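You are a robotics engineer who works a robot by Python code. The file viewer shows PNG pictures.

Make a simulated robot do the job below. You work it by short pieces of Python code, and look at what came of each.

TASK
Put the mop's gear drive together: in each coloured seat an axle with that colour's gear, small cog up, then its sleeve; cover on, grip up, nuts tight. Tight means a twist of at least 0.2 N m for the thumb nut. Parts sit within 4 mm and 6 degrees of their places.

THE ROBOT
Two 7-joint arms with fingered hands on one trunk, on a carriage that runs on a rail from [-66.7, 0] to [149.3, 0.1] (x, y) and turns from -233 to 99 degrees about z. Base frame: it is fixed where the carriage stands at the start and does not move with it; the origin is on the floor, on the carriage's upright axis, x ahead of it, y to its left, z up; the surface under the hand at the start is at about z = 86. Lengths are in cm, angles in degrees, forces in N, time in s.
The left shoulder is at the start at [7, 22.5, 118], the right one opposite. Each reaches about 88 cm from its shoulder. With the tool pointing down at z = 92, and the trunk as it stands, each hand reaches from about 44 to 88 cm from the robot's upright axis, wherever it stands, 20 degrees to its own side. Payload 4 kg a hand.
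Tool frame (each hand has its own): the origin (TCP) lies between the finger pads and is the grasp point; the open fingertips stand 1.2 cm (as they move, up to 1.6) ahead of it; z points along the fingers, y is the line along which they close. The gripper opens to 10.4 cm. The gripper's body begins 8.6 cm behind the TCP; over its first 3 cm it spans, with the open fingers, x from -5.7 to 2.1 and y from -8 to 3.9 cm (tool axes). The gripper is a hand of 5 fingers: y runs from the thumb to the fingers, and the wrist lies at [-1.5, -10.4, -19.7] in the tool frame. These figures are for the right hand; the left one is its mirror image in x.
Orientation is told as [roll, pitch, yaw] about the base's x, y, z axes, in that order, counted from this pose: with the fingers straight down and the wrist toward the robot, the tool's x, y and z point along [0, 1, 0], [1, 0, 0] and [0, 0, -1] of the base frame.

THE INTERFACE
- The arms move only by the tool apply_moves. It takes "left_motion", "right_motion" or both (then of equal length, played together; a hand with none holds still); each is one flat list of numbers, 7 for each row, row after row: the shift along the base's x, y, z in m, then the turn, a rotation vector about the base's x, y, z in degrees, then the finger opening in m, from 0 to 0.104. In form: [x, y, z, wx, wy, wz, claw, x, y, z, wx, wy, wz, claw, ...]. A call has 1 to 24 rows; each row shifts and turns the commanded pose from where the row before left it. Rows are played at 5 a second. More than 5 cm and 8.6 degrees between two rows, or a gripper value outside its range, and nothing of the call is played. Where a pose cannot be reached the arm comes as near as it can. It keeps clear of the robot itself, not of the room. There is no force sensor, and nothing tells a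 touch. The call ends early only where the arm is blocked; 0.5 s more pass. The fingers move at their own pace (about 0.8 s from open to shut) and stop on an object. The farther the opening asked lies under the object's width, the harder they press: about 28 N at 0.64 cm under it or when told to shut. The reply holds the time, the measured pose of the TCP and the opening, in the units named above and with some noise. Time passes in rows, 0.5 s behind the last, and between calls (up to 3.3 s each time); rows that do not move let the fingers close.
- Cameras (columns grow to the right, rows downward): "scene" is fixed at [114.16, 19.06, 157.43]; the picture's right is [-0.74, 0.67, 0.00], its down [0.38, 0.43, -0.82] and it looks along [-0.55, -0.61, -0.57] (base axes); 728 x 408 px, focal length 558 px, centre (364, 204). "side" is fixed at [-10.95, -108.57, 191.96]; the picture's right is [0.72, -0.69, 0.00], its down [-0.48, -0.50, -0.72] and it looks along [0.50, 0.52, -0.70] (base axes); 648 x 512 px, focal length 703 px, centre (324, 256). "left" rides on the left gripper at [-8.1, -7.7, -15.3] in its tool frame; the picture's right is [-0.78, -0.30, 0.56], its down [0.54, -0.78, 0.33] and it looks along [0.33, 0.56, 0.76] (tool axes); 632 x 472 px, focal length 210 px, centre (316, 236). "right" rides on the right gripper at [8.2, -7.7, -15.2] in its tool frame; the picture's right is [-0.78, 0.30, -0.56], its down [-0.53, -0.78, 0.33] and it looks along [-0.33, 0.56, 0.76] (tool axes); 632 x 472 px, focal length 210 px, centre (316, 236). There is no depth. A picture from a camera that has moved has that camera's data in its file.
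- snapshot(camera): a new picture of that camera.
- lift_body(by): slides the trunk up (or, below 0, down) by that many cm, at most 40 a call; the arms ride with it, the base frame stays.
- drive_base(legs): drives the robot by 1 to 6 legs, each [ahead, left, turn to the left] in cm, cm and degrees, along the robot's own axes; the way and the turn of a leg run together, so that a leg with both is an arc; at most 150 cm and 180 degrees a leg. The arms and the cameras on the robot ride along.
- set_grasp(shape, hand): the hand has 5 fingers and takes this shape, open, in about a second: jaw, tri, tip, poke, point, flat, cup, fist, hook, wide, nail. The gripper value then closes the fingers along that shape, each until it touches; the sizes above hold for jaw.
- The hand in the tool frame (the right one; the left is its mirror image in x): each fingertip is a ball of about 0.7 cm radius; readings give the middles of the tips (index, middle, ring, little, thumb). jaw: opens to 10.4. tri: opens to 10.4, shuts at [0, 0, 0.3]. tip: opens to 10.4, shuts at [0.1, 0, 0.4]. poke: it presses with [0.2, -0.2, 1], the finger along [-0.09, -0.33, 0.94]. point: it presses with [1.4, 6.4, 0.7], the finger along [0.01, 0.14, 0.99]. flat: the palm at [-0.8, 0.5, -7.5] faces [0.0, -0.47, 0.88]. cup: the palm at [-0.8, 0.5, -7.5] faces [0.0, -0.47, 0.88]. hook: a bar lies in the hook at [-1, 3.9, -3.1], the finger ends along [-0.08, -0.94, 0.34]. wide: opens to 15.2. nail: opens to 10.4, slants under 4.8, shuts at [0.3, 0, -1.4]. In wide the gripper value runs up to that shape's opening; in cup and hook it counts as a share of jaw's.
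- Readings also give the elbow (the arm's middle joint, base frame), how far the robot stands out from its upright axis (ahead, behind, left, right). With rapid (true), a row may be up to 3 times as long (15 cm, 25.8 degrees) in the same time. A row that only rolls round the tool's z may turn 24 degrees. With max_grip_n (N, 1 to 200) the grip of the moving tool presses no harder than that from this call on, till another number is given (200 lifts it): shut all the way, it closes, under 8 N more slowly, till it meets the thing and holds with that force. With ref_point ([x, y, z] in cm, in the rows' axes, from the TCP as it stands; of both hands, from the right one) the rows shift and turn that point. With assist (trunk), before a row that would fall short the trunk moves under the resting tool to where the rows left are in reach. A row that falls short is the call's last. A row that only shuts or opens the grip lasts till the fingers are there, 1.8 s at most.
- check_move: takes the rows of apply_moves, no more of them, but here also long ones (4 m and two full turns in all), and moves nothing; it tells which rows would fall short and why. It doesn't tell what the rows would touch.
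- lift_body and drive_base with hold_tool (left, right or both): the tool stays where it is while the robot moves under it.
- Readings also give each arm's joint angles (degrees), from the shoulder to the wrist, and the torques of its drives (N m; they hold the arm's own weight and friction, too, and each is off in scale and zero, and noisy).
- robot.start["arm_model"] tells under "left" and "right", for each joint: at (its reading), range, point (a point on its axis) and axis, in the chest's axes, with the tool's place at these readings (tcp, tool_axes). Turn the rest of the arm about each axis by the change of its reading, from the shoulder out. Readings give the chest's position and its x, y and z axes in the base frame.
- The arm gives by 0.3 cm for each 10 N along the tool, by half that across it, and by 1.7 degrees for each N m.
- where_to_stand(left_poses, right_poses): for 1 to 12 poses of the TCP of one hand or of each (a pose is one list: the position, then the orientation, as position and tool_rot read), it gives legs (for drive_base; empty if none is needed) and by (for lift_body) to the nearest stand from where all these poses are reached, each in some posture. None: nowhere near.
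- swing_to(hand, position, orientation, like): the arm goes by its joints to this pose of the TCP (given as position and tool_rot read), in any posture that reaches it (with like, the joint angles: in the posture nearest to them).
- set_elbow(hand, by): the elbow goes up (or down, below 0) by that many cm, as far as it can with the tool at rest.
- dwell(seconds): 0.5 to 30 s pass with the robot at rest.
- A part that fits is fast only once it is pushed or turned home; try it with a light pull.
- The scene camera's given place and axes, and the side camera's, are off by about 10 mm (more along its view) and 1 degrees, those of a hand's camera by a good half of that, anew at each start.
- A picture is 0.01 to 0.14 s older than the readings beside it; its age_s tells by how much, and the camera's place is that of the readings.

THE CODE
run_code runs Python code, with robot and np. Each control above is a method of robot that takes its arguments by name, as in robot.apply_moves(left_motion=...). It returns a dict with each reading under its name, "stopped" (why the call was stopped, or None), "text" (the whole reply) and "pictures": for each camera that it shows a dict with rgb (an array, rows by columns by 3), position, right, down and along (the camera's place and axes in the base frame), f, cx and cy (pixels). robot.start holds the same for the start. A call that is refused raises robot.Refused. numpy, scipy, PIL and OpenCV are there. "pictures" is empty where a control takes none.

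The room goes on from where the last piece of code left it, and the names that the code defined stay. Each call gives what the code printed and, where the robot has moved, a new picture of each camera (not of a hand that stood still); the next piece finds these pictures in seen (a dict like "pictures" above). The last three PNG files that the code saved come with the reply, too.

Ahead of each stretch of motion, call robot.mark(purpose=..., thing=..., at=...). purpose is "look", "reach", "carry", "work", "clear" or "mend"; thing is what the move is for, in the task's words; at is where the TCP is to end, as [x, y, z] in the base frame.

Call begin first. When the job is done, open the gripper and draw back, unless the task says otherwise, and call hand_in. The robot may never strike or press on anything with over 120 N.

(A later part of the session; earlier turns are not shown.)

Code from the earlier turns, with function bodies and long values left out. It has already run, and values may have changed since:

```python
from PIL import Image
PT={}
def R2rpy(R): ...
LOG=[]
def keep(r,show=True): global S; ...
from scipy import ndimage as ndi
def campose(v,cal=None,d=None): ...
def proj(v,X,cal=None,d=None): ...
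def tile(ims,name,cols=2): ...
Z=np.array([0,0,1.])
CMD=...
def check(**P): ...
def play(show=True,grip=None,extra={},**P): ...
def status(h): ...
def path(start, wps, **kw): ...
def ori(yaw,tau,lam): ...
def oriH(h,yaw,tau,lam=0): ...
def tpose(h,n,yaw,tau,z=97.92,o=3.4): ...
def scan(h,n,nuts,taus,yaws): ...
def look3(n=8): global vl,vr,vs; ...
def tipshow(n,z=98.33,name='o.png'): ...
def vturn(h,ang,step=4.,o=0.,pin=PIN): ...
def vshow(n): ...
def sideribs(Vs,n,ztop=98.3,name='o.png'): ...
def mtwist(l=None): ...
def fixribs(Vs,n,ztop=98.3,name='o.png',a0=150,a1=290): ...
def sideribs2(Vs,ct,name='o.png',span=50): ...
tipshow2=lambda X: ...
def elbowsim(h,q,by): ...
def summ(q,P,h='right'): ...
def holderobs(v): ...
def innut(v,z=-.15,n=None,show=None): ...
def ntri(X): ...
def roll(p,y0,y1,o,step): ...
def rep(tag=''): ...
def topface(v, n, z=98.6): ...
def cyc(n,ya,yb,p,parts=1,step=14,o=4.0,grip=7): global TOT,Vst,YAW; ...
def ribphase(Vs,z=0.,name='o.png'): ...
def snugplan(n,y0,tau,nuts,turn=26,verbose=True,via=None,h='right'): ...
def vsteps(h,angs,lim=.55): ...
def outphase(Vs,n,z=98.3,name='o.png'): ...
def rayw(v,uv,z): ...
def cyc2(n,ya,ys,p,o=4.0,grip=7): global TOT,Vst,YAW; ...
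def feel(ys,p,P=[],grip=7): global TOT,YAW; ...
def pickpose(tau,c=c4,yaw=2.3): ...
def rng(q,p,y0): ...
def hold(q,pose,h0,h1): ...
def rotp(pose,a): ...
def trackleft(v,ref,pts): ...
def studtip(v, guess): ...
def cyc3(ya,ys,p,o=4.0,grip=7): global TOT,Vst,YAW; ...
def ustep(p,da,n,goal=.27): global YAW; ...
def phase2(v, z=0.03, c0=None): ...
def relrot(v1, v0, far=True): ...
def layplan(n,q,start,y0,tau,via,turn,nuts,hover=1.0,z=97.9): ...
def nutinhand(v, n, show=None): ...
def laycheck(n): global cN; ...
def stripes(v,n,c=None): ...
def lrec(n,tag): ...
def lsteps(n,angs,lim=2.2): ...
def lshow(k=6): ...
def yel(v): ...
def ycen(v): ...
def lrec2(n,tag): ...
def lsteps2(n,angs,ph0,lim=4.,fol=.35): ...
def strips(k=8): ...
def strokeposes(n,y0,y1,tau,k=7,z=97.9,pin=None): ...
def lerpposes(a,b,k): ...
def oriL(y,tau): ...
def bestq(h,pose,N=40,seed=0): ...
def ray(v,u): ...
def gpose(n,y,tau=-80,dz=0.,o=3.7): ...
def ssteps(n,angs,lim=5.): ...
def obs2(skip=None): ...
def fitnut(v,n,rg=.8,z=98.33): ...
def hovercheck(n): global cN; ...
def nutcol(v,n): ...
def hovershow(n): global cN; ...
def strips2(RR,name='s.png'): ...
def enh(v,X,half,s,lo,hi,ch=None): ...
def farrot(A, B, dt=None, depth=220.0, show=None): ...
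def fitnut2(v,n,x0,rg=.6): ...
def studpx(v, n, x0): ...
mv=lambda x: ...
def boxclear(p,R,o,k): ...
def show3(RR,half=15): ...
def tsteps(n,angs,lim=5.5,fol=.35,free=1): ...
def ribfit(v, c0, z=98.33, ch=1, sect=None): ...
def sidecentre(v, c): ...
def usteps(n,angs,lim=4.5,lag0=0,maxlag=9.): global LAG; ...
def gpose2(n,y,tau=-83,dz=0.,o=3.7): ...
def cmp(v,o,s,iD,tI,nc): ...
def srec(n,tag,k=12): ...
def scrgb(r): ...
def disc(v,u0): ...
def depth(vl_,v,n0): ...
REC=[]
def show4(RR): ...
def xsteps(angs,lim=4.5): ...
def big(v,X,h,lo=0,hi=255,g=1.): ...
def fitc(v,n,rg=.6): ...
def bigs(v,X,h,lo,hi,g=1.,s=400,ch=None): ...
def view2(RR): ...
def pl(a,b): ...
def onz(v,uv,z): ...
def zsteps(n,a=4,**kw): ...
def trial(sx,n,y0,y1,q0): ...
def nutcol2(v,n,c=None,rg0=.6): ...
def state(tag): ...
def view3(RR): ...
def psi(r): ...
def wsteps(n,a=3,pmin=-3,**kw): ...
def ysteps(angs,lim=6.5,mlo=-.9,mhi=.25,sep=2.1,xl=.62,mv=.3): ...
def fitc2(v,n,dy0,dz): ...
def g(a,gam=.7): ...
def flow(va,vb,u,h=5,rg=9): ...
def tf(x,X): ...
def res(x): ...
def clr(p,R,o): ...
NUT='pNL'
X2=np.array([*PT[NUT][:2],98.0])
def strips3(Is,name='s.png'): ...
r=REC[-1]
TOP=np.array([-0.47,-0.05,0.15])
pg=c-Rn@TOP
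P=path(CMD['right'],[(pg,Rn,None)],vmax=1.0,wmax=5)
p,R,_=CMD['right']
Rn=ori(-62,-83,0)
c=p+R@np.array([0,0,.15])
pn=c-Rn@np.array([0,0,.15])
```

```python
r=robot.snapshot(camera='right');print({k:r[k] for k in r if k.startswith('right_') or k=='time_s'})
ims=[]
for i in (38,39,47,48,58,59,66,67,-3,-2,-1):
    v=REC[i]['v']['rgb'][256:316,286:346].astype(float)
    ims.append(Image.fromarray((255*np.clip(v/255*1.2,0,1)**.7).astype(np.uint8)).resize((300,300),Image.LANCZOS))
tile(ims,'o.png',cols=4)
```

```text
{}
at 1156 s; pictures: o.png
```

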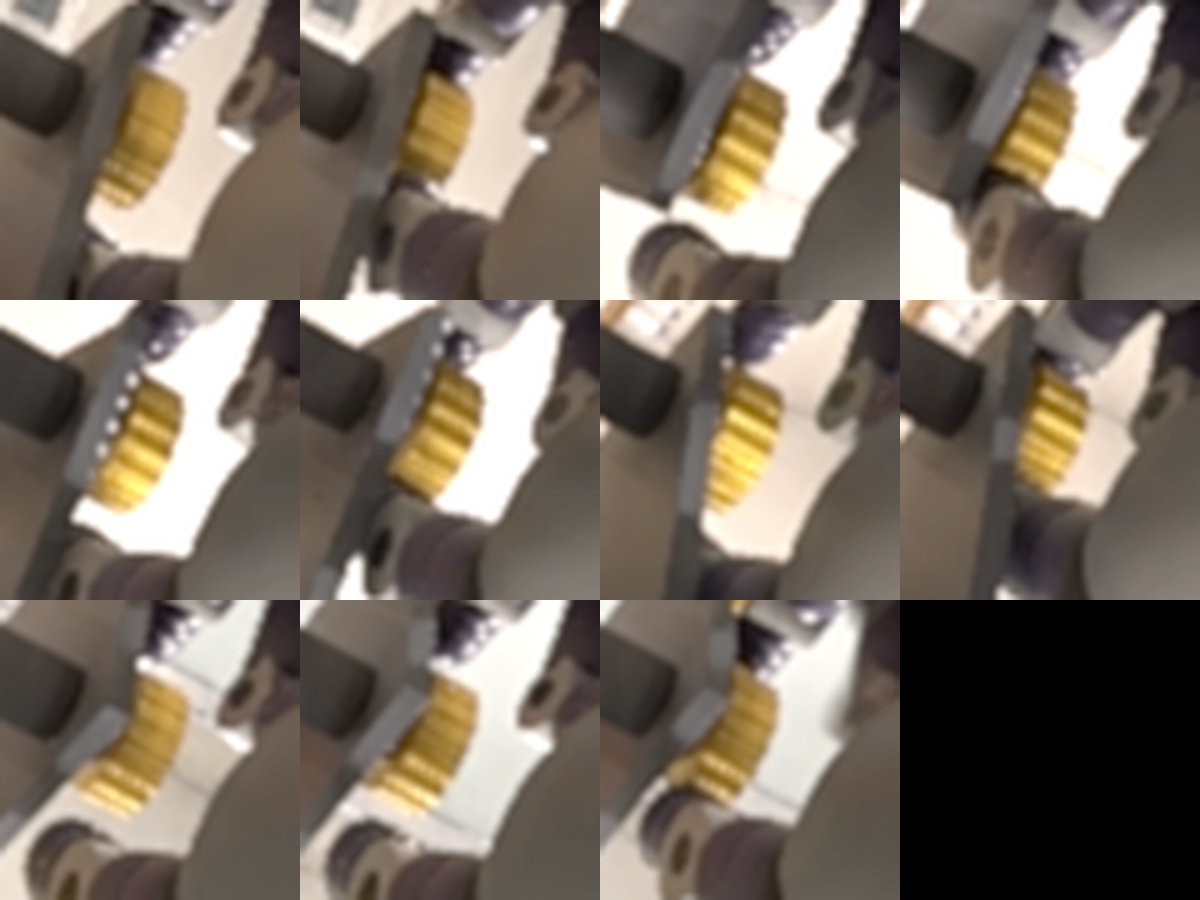

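```python
p,R,_=CMD['right']
play(right=[(p,R,0.)]*2,grip=15,show=False);state('15N');print('psi',psi(REC[-1]),'open',S['right_opening']);view3(REC[-3:])
```

```text
15N yaw -62 rib 10.6 (0.023) err [ 0.07 -0.01 -0.08] [[-0.02, 1.84, 0.32], [0.01, -1.57, 0.25]] side [ 0.2  0.  -0. ] M -0.02
    nut top [-0.34  0.24  0.11] by readings [-0.51  0.05  0.1 ] drive moved [ 0.04 -0.02]
psi -6.37926521572512 open 1.96
at 1163 s; pictures: scene, side, o.png, s.png
```

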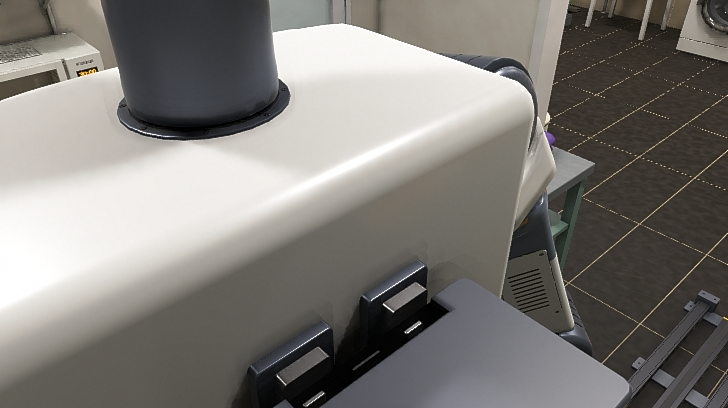

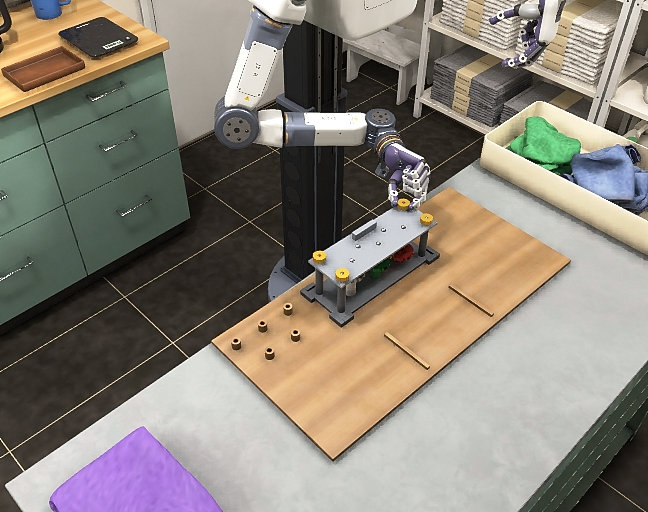

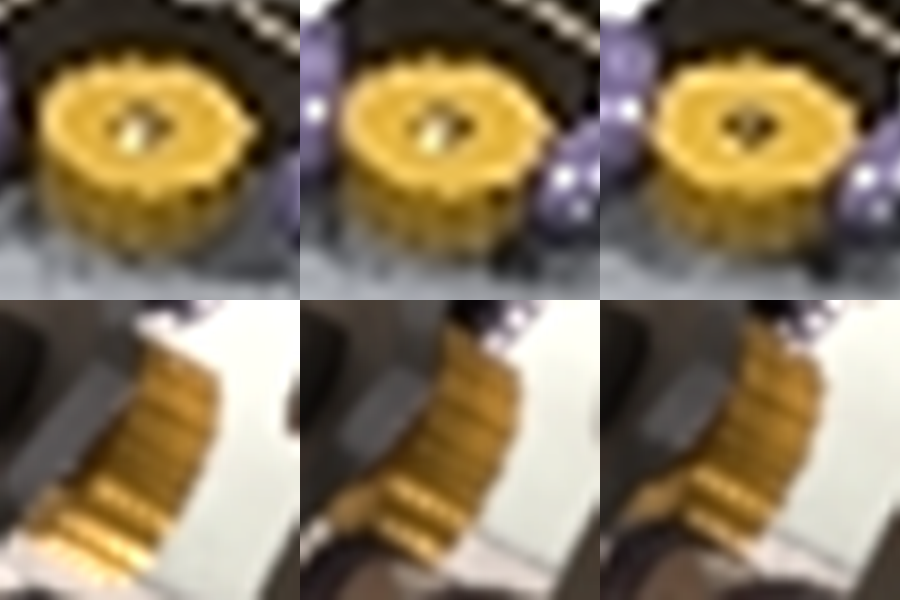

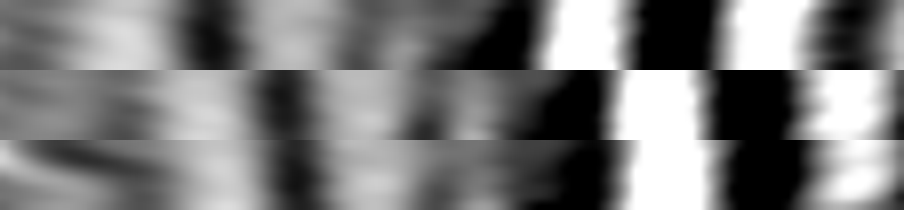

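```python
PIVOT=np.array([0.03,0.05,0.15])
def raw(RR,name='o.png',cols=None):
    a=[bigs(r['vs'],X2,9,0,255,s=240) for r in RR]
    b=[Image.fromarray((255*np.clip(r['v']['rgb'][264:304,293:333].astype(float)/255*1.25,0,1)**.8).astype(np.uint8)).resize((240,240),Image.LANCZOS) for r in RR]
    tile(a+b,name,cols=len(RR))
ysteps([3],mlo=-.7,mhi=1.1);print(S['right_opening']);raw(REC[-3:]);strips2(REC[-3:])
```

```text
turn yaw -65 rib 3.9 (0.046) err [ 0.09 -0.05 -0.05] [[0.15, 1.7, 0.39], [0.01, -1.57, 0.25]] side [ 0.3 -0.3  0.2] M 0.09
    nut top [-0.39  0.01  0.25] by readings [-0.55  0.08  0.14] drive moved [ 0.   -0.04]
2.0
at 1167 s; pictures: scene, right, side, o.png, s.png
```

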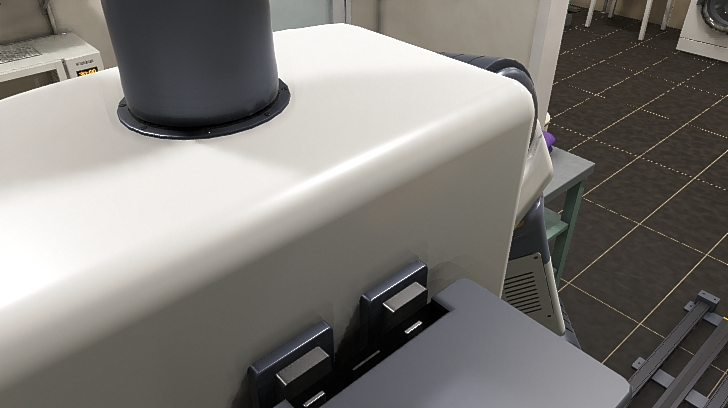

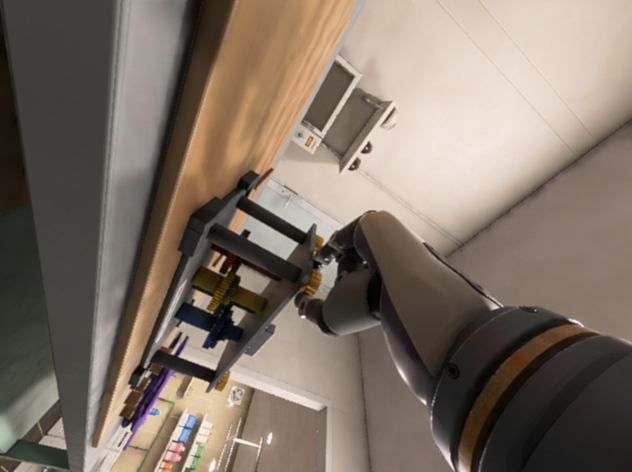

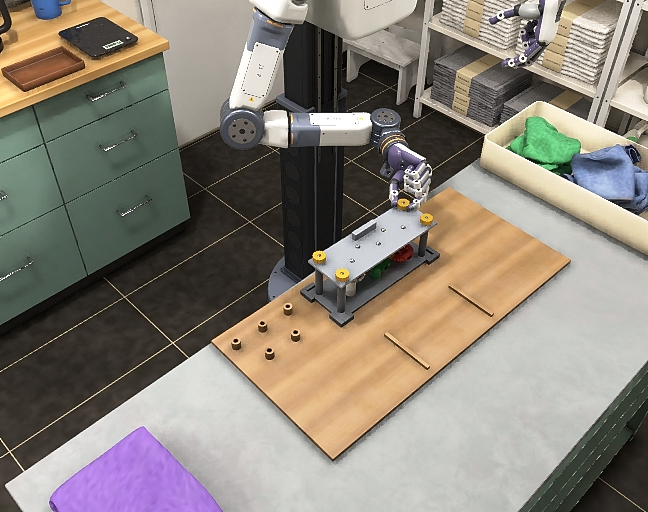

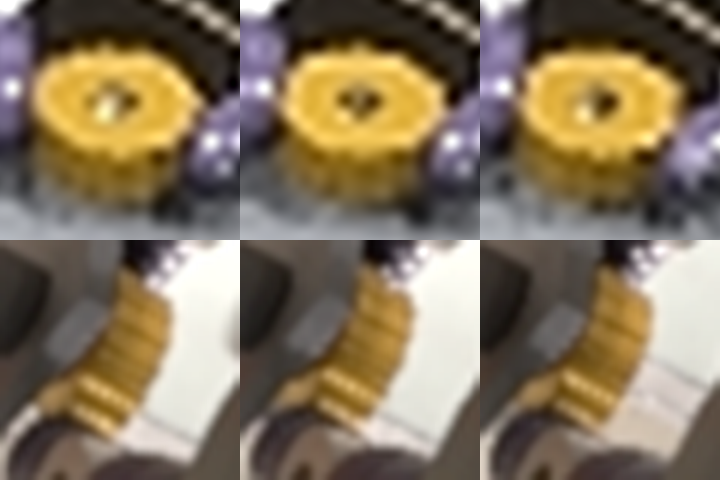

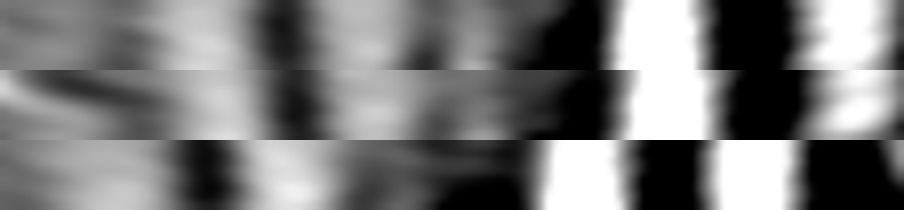

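```python
def plane(v,n=None,c=None,ex=(-2.2,2.2),ez=(-5,.6),d=.02):
    c=np.array([*PT[n or NUT][:2],98.33]) if c is None else c;t=campose(v)[1];h=(t-c)*[1,1,0];h/=np.linalg.norm(h);e1=np.cross(Z,h)
    xs=np.arange(ex[0],ex[1],d);zs=np.arange(ez[1],ez[0],-d)
    W=c+xs[None,:,None]*e1+zs[:,None,None]*Z;U=proj(v,W)
    I=np.stack([ndi.map_coordinates(v['rgb'][...,k].astype(float),[U[...,1]-.5,U[...,0]-.5],order=3) for k in range(3)],-1)
    return I,xs,zs,e1,h
ims=[]
for r in REC[-5:]:
    I,xs,zs,e1,h=plane(r['v']);ims.append(Image.fromarray((255*np.clip(I/255*1.25,0,1)**.6).astype(np.uint8)))
tile(ims,'o.png',cols=5)
```

```text
at 1167 s; pictures: o.png
```

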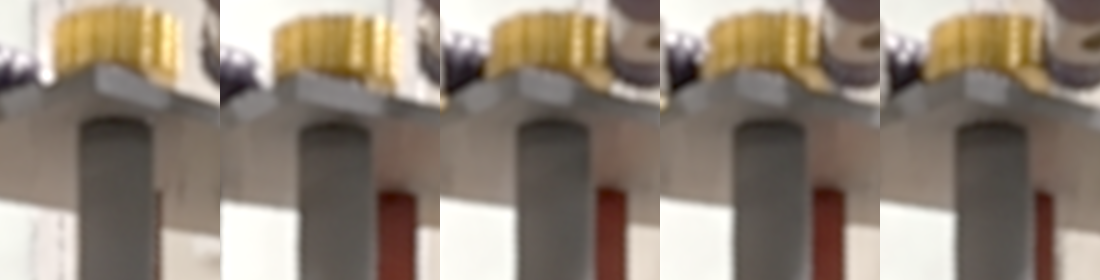

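```python
def postoff(v):
    I,xs,zs,e1,h=plane(v,ex=(-1.4,1.4),ez=(-4.8,-2.6),d=.01);L=np.log(I[...,0]+8);o=[]
    for sgn in(-1,1):
        es=[]
        for blk in np.array_split(np.arange(len(zs)),6):
            p_=ndi.gaussian_filter1d(I[blk,:,0].mean(0),3);g_=np.gradient(p_)*sgn;m=(xs*sgn>.4)&(xs*sgn<1.05);k=np.argmax(np.where(m,g_,-9));es.append(xs[k])
        o.append(np.median(es))
    return (o[0]+o[1])/2,(o[1]-o[0]),e1
def ribs(r,rr=1.2):
    v=r['v'];off,w,e1=postoff(v);c=np.array([*PT[NUT][:2],98.33])+off*e1
    t=campose(v)[1];a0=np.degrees(np.arctan2(*(t-c)[[1,0]]));da=np.arange(-62,62.1,.5);a=np.radians(a0+da)
    # top edge height
    zz=np.linspace(.5,-.5,101);W=c+rr*np.array([np.cos(np.radians(a0)),np.sin(np.radians(a0)),0])+zz[:,None]*Z;U=proj(v,W);y=ndi.map_coordinates(v['rgb'][...,2].astype(float),[U[:,1]-.5,U[:,0]-.5],order=3);z0=zz[np.argmin(np.gradient(y))]
    zz=z0+np.linspace(-.2,-.65,10)
    W=c+rr*(np.cos(a)[None,:,None]*[1,0,0]+np.sin(a)[None,:,None]*[0,1,0])+zz[:,None,None]*Z;U=proj(v,W)
    g_=ndi.map_coordinates(v['rgb'][...,:2].astype(float).mean(2),[U[...,1]-.5,U[...,0]-.5],order=3).mean(0);g_=g_/ndi.gaussian_filter1d(g_,18,mode='nearest')-1
    k=[i for i in range(2,len(da)-2) if g_[i]==g_[max(0,i-14):i+15].min()]
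    return dict(off=off,w=w,a0=a0,da=da,g=g_,cre=[float(round(da[i]+a0,1)) for i in k],z0=z0)
def showribs(RR,name='s.png'):
    ims=[];Q=[ribs(r) for r in RR];A0=Q[0]['a0']
    for r,q in zip(RR,Q):
        print('yaw %.0f a0 %.1f off %.2f w %.2f z0 %.2f'%(r['yaw'],q['a0'],q['off'],q['w'],q['z0']),'creases',q['cre'],'rel hand',[round(x-q['a0'],1) for x in q['cre']])
        g_=q['g']/ndi.gaussian_filter1d(np.abs(q['g']),24,mode='nearest')
        ims.append(Image.fromarray(np.clip(128+g_*45,0,255).astype(np.uint8)[None].repeat(4,0)).convert('RGB').resize((249*4,50),Image.BICUBIC))
    tile(ims,name,cols=1)
showribs(REC[-5:])
```

```text
yaw -69 a0 43.7 off 0.18 w 1.70 z0 0.02 creases [-3.8, 21.2, 41.7, 59.7, 80.7, 104.2] rel hand [np.float64(-47.5), np.float64(-22.5), np.float64(-2.0), np.float64(16.0), np.float64(37.0), np.float64(60.5)]
yaw -60 a0 52.8 off 0.06 w 1.43 z0 -0.15 creases [4.3, 26.8, 46.3, 64.8, 87.3, 112.8] rel hand [np.float64(-48.5), np.float64(-26.0), np.float64(-6.5), np.float64(12.0), np.float64(34.5), np.float64(60.0)]
yaw -62 a0 50.9 off 0.02 w 1.44 z0 -0.07 creases [4.4, 26.9, 46.4, 65.4, 86.9] rel hand [np.float64(-46.5), np.float64(-24.0), np.float64(-4.5), np.float64(14.5), np.float64(36.0)]
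yaw -62 a0 51.2 off -0.05 w 1.44 z0 -0.09 creases [0.7, 24.2, 63.2, 84.7, 112.2] rel hand [np.float64(-50.5), np.float64(-27.0), np.float64(12.0), np.float64(33.5), np.float64(61.0)]
yaw -65 a0 47.9 off -0.00 w 1.45 z0 -0.11 creases [-3.6, 21.4, 51.9, 60.4, 82.4, 108.4] rel hand [np.float64(-51.5), np.float64(-26.5), np.float64(4.0), np.float64(12.5), np.float64(34.5), np.float64(60.5)]
at 1167 s; pictures: s.png
```

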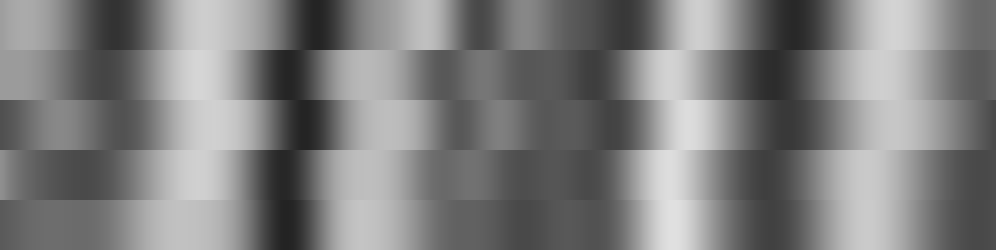

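```python
def postoff(v):
    I,xs,zs,e1,h=plane(v,ex=(-1.4,1.4),ez=(-4.8,-2.6),d=.01);o=[]
    for sgn in(-1,1):
        es=[]
        for blk in np.array_split(np.arange(len(zs)),6):
            p_=ndi.gaussian_filter1d(I[blk,:,0].mean(0),3);g_=np.gradient(p_)*sgn;m=(xs*sgn>.4)&(xs*sgn<1.05);k=np.argmax(np.where(m,g_,-9));es.append(xs[k])
        o.append(np.median(es))
    w=o[1]-o[0]
    return ((o[0]+o[1])/2 if abs(w-1.44)<.06 else o[0]+.72),w,e1
def track(r,rel0=-26.5):
    q=ribs(r);rel=np.array(q['cre'])-q['a0'];k=np.argmin(np.abs(rel-rel0));return float(rel[k]),q['cre'][k]
def tsteps(n,a=4,lagmax=4,**kw):
    rel0=track(REC[-1])[0];rel=rel0
    for k in range(n):
        ok=ysteps([a],**kw);rel,w=track(REC[-1],rel+a/2);print('    crease: world %.1f, rel hand %.1f'%(w,rel),'open',S['right_opening'])
        if not ok: return
        if rel-rel0>lagmax: print('lag');return
tsteps(3,mlo=-.5,mhi=1.0,sep=2.3);raw(REC[-4:]);showribs(REC[-6:])
```

```text
turn yaw -69 rib 11.2 (0.039) err [ 0.09 -0.03 -0.05] [[0.15, 1.7, 0.39], [0.09, -1.74, 0.34]] side [ 1.   0.1 -0.1] M -0.05
    nut top [-0.44 -0.04  0.29] by readings [-0.55  0.15  0.14] drive moved [ 0.02 -0.02]
    crease: world 18.0, rel hand -26.0 open 2.0
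turn yaw -73 rib 12.8 (0.018) err [ 0.   -0.1   0.04] [[0.15, 1.7, 0.39], [0.09, -1.74, 0.34]] side [ 0.5  0.4 -0.2] M -0.10
    nut top [-0.33  0.21  0.05] by readings [-0.38  0.01  0.11] drive moved [ 0.02 -0.02]
    crease: world 14.6, rel hand -25.5 open 2.0
turn yaw -77 rib 6.7 (0.014) err [ 0.02 -0.1   0.04] [[0.15, 1.7, 0.39], [0.09, -1.74, 0.34]] side [ 0.9  0.2 -0.2] M -0.06
    nut top [-0.42  0.03  0.3 ] by readings [-0.53  0.15  0.18] drive moved [ 0.02 -0.02]
    crease: world 9.5, rel hand -27.0 open 2.01
yaw -62 a0 50.9 off 0.02 w 1.44 z0 -0.07 creases [4.4, 26.9, 46.4, 65.4, 86.9] rel hand [np.float64(-46.5), np.float64(-24.0), np.float64(-4.5), np.float64(14.5), np.float64(36.0)]
yaw -62 a0 51.2 off -0.05 w 1.44 z0 -0.09 creases [0.7, 24.2, 63.2, 84.7, 112.2] rel hand [np.float64(-50.5), np.float64(-27.0), np.float64(12.0), np.float64(33.5), np.float64(61.0)]
yaw -65 a0 47.9 off -0.00 w 1.45 z0 -0.11 creases [-3.6, 21.4, 51.9, 60.4, 82.4, 108.4] rel hand [np.float64(-51.5), np.float64(-26.5), np.float64(4.0), np.float64(12.5), np.float64(34.5), np.float64(60.5)]
yaw -69 a0 44.0 off 0.06 w 1.70 z0 -0.10 creases [-4.0, 18.0, 46.5, 78.5] rel hand [np.float64(-48.0), np.float64(-26.0), np.float64(2.5), np.float64(34.5)]
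yaw -73 a0 40.1 off -0.05 w 1.51 z0 0.00 creases [-19.9, -2.4, 14.6, 41.1, 55.6, 75.6, 98.6] rel hand [np.float64(-60.0), np.float64(-42.5), np.float64(-25.5), np.float64(1.0), np.float64(15.5), np.float64(35.5), np.float64(58.5)]
yaw -77 a0 36.5 off -0.17 w 1.74 z0 -0.06 creases [-8.0, 9.5, 21.5, 47.5, 64.5, 88.5] rel hand [np.float64(-44.5), np.float64(-27.0), np.float64(-15.0), np.float64(11.0), np.float64(28.0), np.float64(52.0)]
at 1170 s; pictures: scene, right, side, o.png, s.png
```

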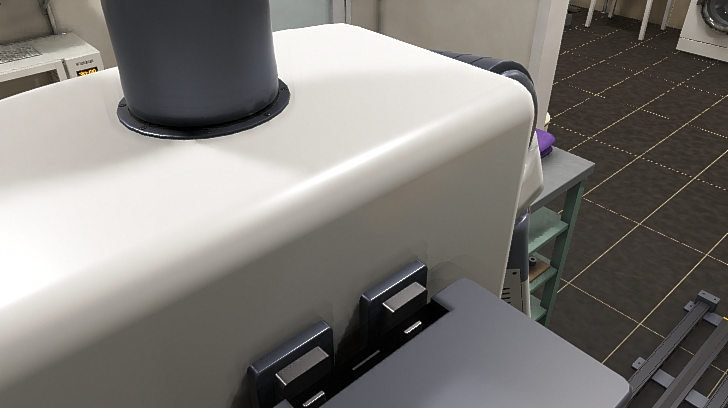

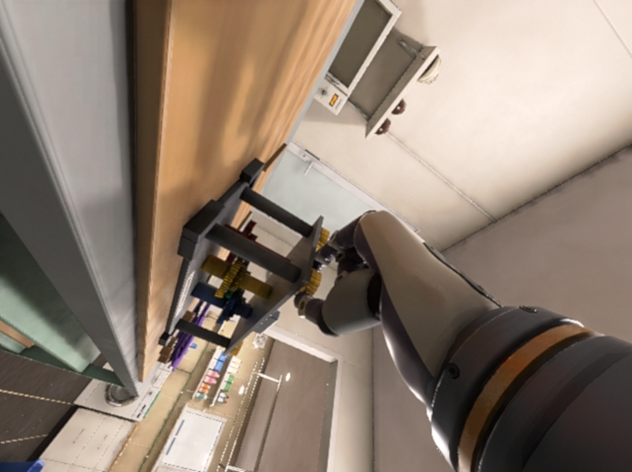

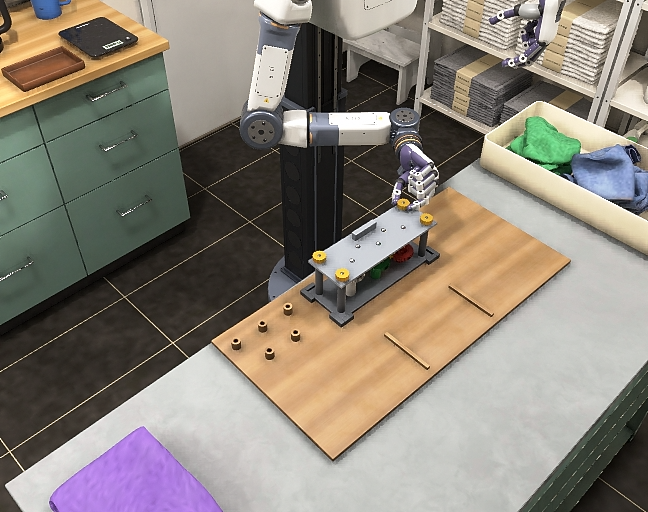

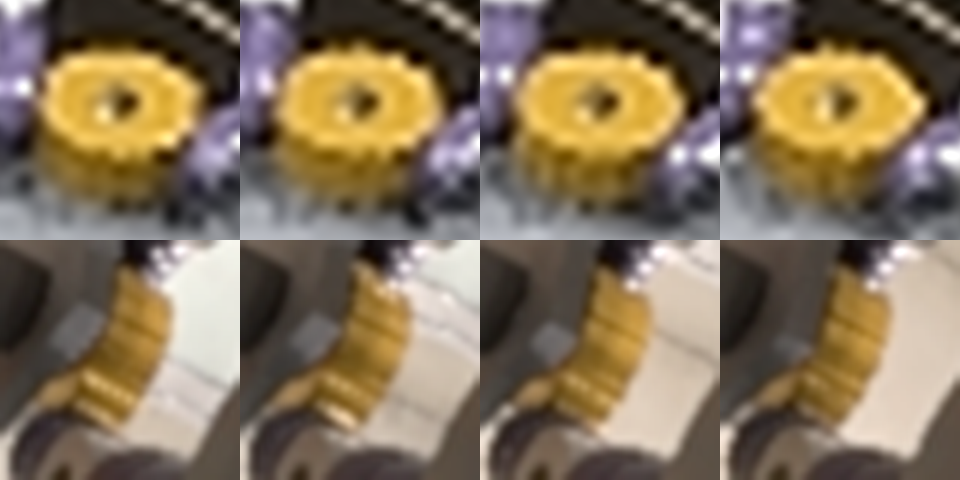

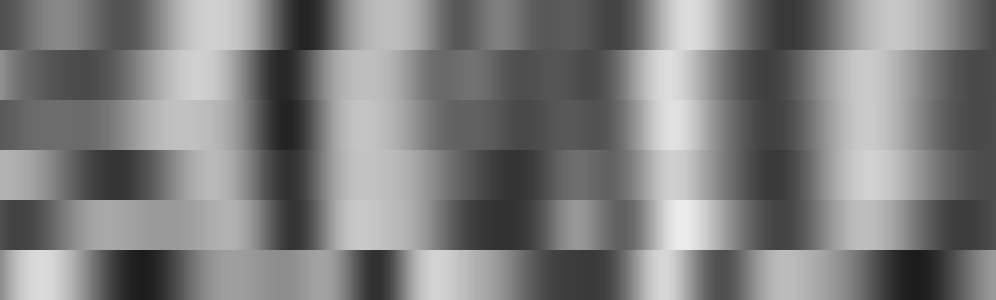

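```python
def tsteps(n,a=4,**kw):
    for k in range(n):
        T0=np.array(S['right_fingertips'])[[0,4]]
        ok=ysteps([a],**kw);T=np.array(S['right_fingertips'])[[0,4]];print('    open',S['right_opening'])
        if not ok: return
        if np.abs(T-T0).max()>.3: print('tips moved');return
tsteps(4,mlo=-.5,mhi=1.0,sep=2.3);raw(REC[-5:]);showribs(REC[-6:])
```

```text
turn yaw -81 rib 8.9 (0.022) err [ 0.01 -0.1   0.05] [[0.15, 1.7, 0.39], [0.09, -1.74, 0.34]] side [ 0.3  0.5 -0.3] M -0.14
    nut top [-0.39 -0.02  0.23] by readings [-0.36  0.13  0.17] drive moved [ 0.02 -0.02]
    open 2.01
turn yaw -85 rib 12.6 (0.039) err [ 0.03 -0.09  0.04] [[0.15, 1.7, 0.39], [0.09, -1.74, 0.34]] side [ 0.7  0.  -0.1] M -0.01
    nut top [-0.39  0.01  0.26] by readings [-0.4   0.18  0.18] drive moved [ 0.02 -0.02]
    open 2.01
turn yaw -89 rib 15.9 (0.033) err [ 0.02 -0.11  0.04] [[0.15, 1.7, 0.39], [0.09, -1.74, 0.34]] side [ 0.6  0.3 -0.2] M -0.10
    nut top [-0.38 -0.01  0.27] by readings [-0.4   0.2   0.17] drive moved [ 0.02 -0.02]
    open 2.01
turn yaw -93 rib 21.5 (0.038) err [ 0.01 -0.09  0.04] [[0.15, 1.7, 0.39], [0.09, -1.74, 0.34]] side [ 1.1 -0.8  0.3] M 0.18
    nut top [-0.35 -0.05  0.23] by readings [-0.42  0.22  0.06] drive moved [ 0.02 -0.02]
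    open 2.01
yaw -73 a0 40.1 off -0.05 w 1.51 z0 0.00 creases [-19.9, -2.4, 14.6, 41.1, 55.6, 75.6, 98.6] rel hand [np.float64(-60.0), np.float64(-42.5), np.float64(-25.5), np.float64(1.0), np.float64(15.5), np.float64(35.5), np.float64(58.5)]
yaw -77 a0 36.5 off -0.17 w 1.74 z0 -0.06 creases [-8.0, 9.5, 21.5, 47.5, 64.5, 88.5] rel hand [np.float64(-44.5), np.float64(-27.0), np.float64(-15.0), np.float64(11.0), np.float64(28.0), np.float64(52.0)]
yaw -81 a0 31.8 off 0.12 w 1.45 z0 0.05 creases [-12.2, 2.3, 27.3, 46.8, 64.3, 83.8] rel hand [np.float64(-44.0), np.float64(-29.5), np.float64(-4.5), np.float64(15.0), np.float64(32.5), np.float64(52.0)]
yaw -85 a0 27.8 off 0.14 w 1.44 z0 0.02 creases [-15.7, -1.2, 23.8, 45.3, 63.8, 82.8] rel hand [np.float64(-43.5), np.float64(-29.0), np.float64(-4.0), np.float64(17.5), np.float64(36.0), np.float64(55.0)]
yaw -89 a0 23.9 off 0.14 w 1.40 z0 0.03 creases [-16.1, -3.1, 21.4, 44.9, 61.4, 81.9] rel hand [np.float64(-40.0), np.float64(-27.0), np.float64(-2.5), np.float64(21.0), np.float64(37.5), np.float64(58.0)]
yaw -93 a0 19.9 off 0.17 w 1.45 z0 -0.04 creases [-32.1, -5.6, 18.9, 43.9, 59.9] rel hand [np.float64(-52.0), np.float64(-25.5), np.float64(-1.0), np.float64(24.0), np.float64(40.0)]
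at 1172 s; pictures: scene, right, side, o.png, s.png
```

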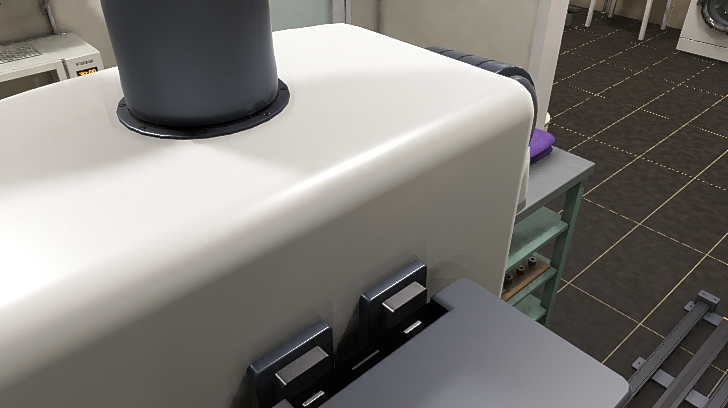

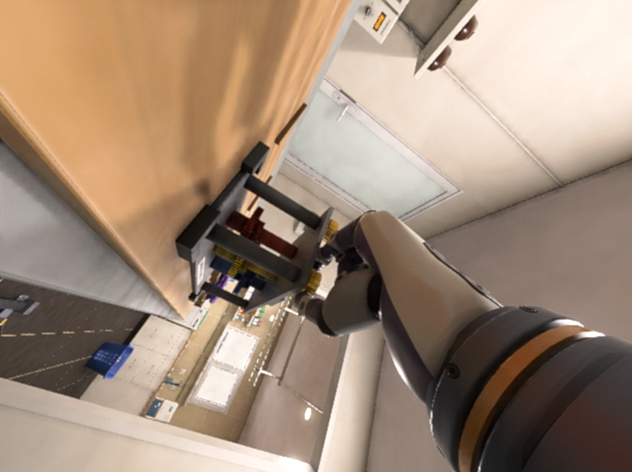

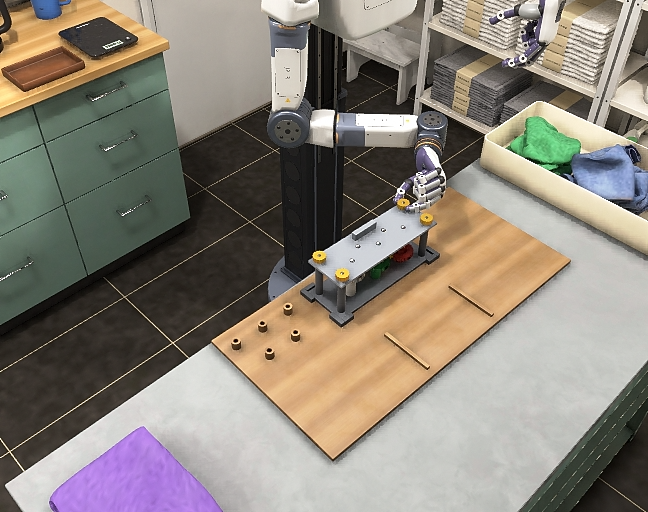

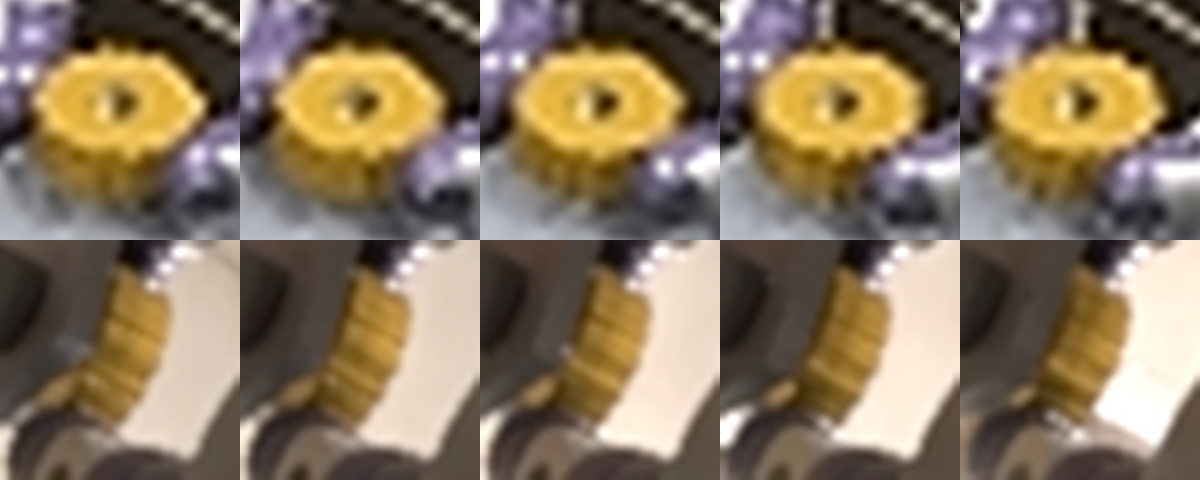

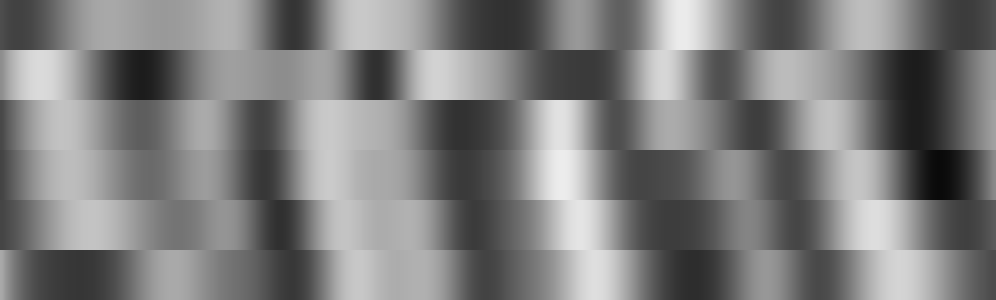

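```python
tsteps(3,mlo=-.5,mhi=1.0,sep=2.3);raw(REC[-5:]);showribs(REC[-7:])
```

```text
turn yaw -97 rib 2.5 (0.049) err [ 0.02 -0.09  0.03] [[0.15, 1.7, 0.39], [0.09, -1.74, 0.34]] side [ 1.2 -0.3  0.1] M 0.05
    nut top [-0.42 -0.05  0.29] by readings [-0.63  0.14  0.09] drive moved [ 0.02 -0.02]
    open 2.01
turn yaw -101 rib 5.4 (0.044) err [-0.02  0.01  0.09] [[0.15, 1.7, 0.39], [0.09, -1.74, 0.34]] side [ 0.7 -0.7  0.3] M 0.17
    nut top [-0.42 -0.06  0.24] by readings [-0.51  0.14  0.11] drive moved [ 0.04 -0.02]
    open 2.05
turn yaw -105 rib 10.3 (0.065) err [-0.02  0.02  0.09] [[0.15, 1.7, 0.39], [0.09, -1.74, 0.34]] side [ 0.7 -1.1  0.5] M 0.28
    nut top [-0.4  -0.07  0.24] by readings [-0.45  0.08  0.15] drive moved [ 0.02 -0.02]
    open 2.05
yaw -81 a0 31.8 off 0.12 w 1.45 z0 0.05 creases [-12.2, 2.3, 27.3, 46.8, 64.3, 83.8] rel hand [np.float64(-44.0), np.float64(-29.5), np.float64(-4.5), np.float64(15.0), np.float64(32.5), np.float64(52.0)]
yaw -85 a0 27.8 off 0.14 w 1.44 z0 0.02 creases [-15.7, -1.2, 23.8, 45.3, 63.8, 82.8] rel hand [np.float64(-43.5), np.float64(-29.0), np.float64(-4.0), np.float64(17.5), np.float64(36.0), np.float64(55.0)]
yaw -89 a0 23.9 off 0.14 w 1.40 z0 0.03 creases [-16.1, -3.1, 21.4, 44.9, 61.4, 81.9] rel hand [np.float64(-40.0), np.float64(-27.0), np.float64(-2.5), np.float64(21.0), np.float64(37.5), np.float64(58.0)]
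yaw -93 a0 19.9 off 0.17 w 1.45 z0 -0.04 creases [-32.1, -5.6, 18.9, 43.9, 59.9] rel hand [np.float64(-52.0), np.float64(-25.5), np.float64(-1.0), np.float64(24.0), np.float64(40.0)]
yaw -97 a0 15.9 off 0.09 w 1.49 z0 -0.21 creases [-34.1, -10.1, 14.9, 41.4, 56.9, 74.9] rel hand [np.float64(-50.0), np.float64(-26.0), np.float64(-1.0), np.float64(25.5), np.float64(41.0), np.float64(59.0)]
yaw -101 a0 12.5 off -0.12 w 1.67 z0 0.25 creases [-35.5, -3.0, 10.0, 23.0, 51.0, 71.0] rel hand [np.float64(-48.0), np.float64(-15.5), np.float64(-2.5), np.float64(10.5), np.float64(38.5), np.float64(58.5)]
yaw -105 a0 8.5 off -0.21 w 1.74 z0 0.14 creases [-36.5, -4.5, 20.0, 46.0] rel hand [np.float64(-45.0), np.float64(-13.0), np.float64(11.5), np.float64(37.5)]
at 1174 s; pictures: scene, right, side, o.png, s.png
```

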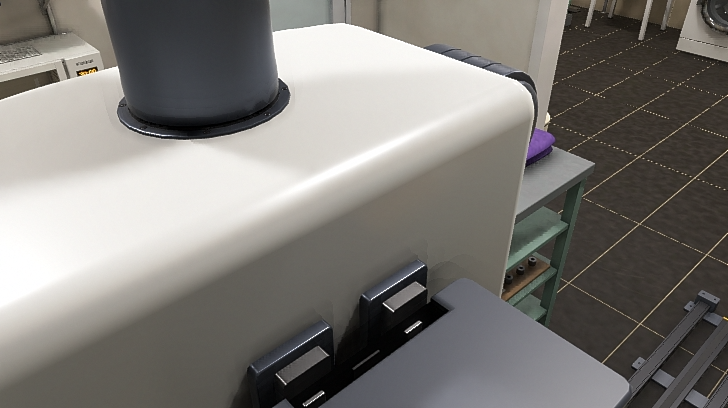

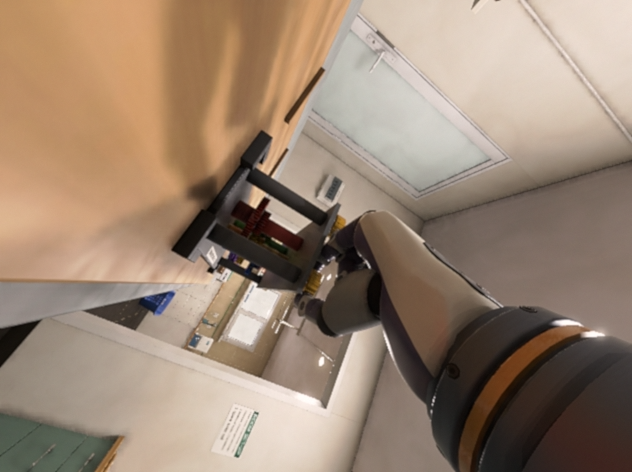

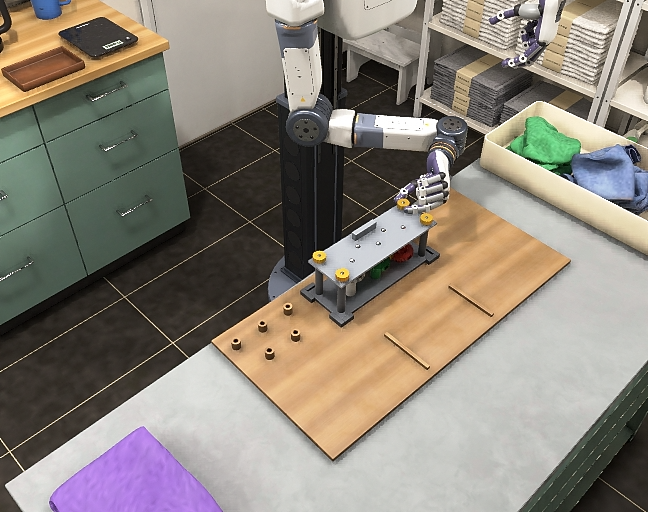

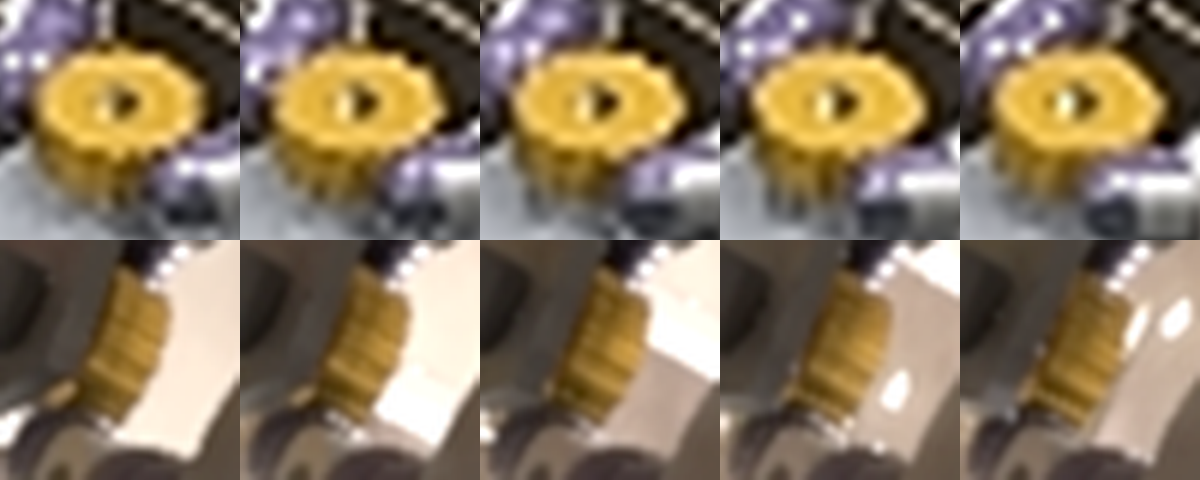

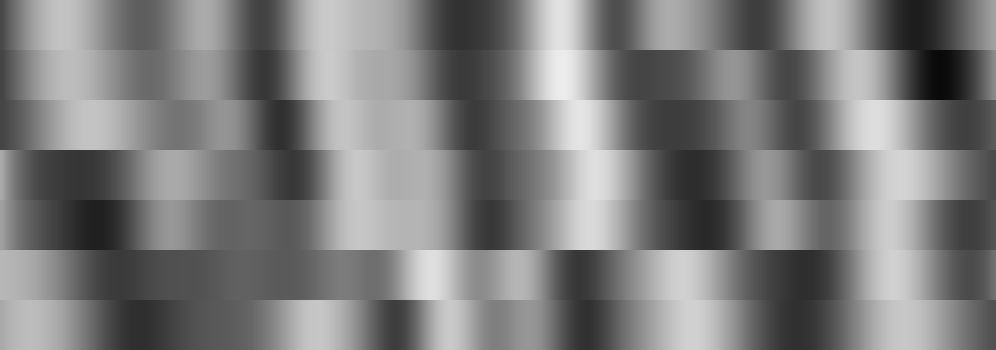

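```python
for a in (4,8,12,16,20,25,30,40):
    P=vturn('right',a,step=4,pin=PIVOT);print(a,check(right=P)[:200].replace('\n',' | '))
status('right')
```

```text
4 every row is in reach | right fingertips at the last pose, as now bent (base frame): [[79.1, -41.7, 97.8], [85.5, -42.0, 99.4], [85.9, -41.9, 101.2], [86.3, -41.9, 102.4], [80.3, -38.6, 97.8]]
8 every row is in reach | right fingertips at the last pose, as now bent (base frame): [[79.0, -41.7, 97.8], [85.4, -42.4, 99.4], [85.8, -42.3, 101.2], [86.2, -42.4, 102.4], [80.4, -38.6, 97.8]]
12 every row is in reach | right fingertips at the last pose, as now bent (base frame): [[78.9, -41.6, 97.8], [85.2, -42.7, 99.4], [85.6, -42.7, 101.2], [86.0, -42.8, 102.4], [80.5, -38.6, 97.8]]
16 every row is in reach | right fingertips at the last pose, as now bent (base frame): [[78.8, -41.5, 97.8], [85.0, -43.1, 99.4], [85.5, -43.1, 101.2], [85.8, -43.2, 102.4], [80.6, -38.7, 97.8]]
20 every row is in reach | right fingertips at the last pose, as now bent (base frame): [[78.7, -41.5, 97.8], [84.8, -43.5, 99.4], [85.2, -43.5, 101.2], [85.6, -43.6, 102.4], [80.7, -38.7, 97.8]]
25 right hand would fall short: row 7 (row 7: the arm would meet the robot's body; short by 0.0 cm and 4.0 degrees; the last pose is in reach with the trunk moved by -45.0 cm; with assist the robot looks
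30 right hand would fall short: row 6, 7, 8 (row 6: the arm would meet the robot's body; short by 0.0 cm and 4.0 degrees; the last pose is in reach with the trunk moved by -45.0 cm; with assist the robot
40 right hand would fall short: row 6, 7, 8, 9, 10 (row 6: the arm would meet the robot's body; short by 0.0 cm and 4.0 degrees; the last pose is in reach with the trunk moved by -50.0 cm; with assist th
t 1174.5 right pos [ 79.94 -40.17  97.98] err [-0.02  0.02  0.09] rot [-83.0, 0.2, -105.1] rerr [ 0.19 -0.05 -0.1 ] open 2.05 
  tips [[0.15, 1.7, 0.39], [-0.73, -0.16, -5.92], [-2.56, -0.37, -6.46], [-3.75, -0.43, -7.06], [0.09, -1.74, 0.34]] 
  q [1.3, -1.1, -35.9, 89.7, -84.7, -104.2, 3.9] tau [6.92, -5.4, -1.68, 5.78, -0.59, -0.28, 0.19]
at 1174 s; pictures: scene, side
```

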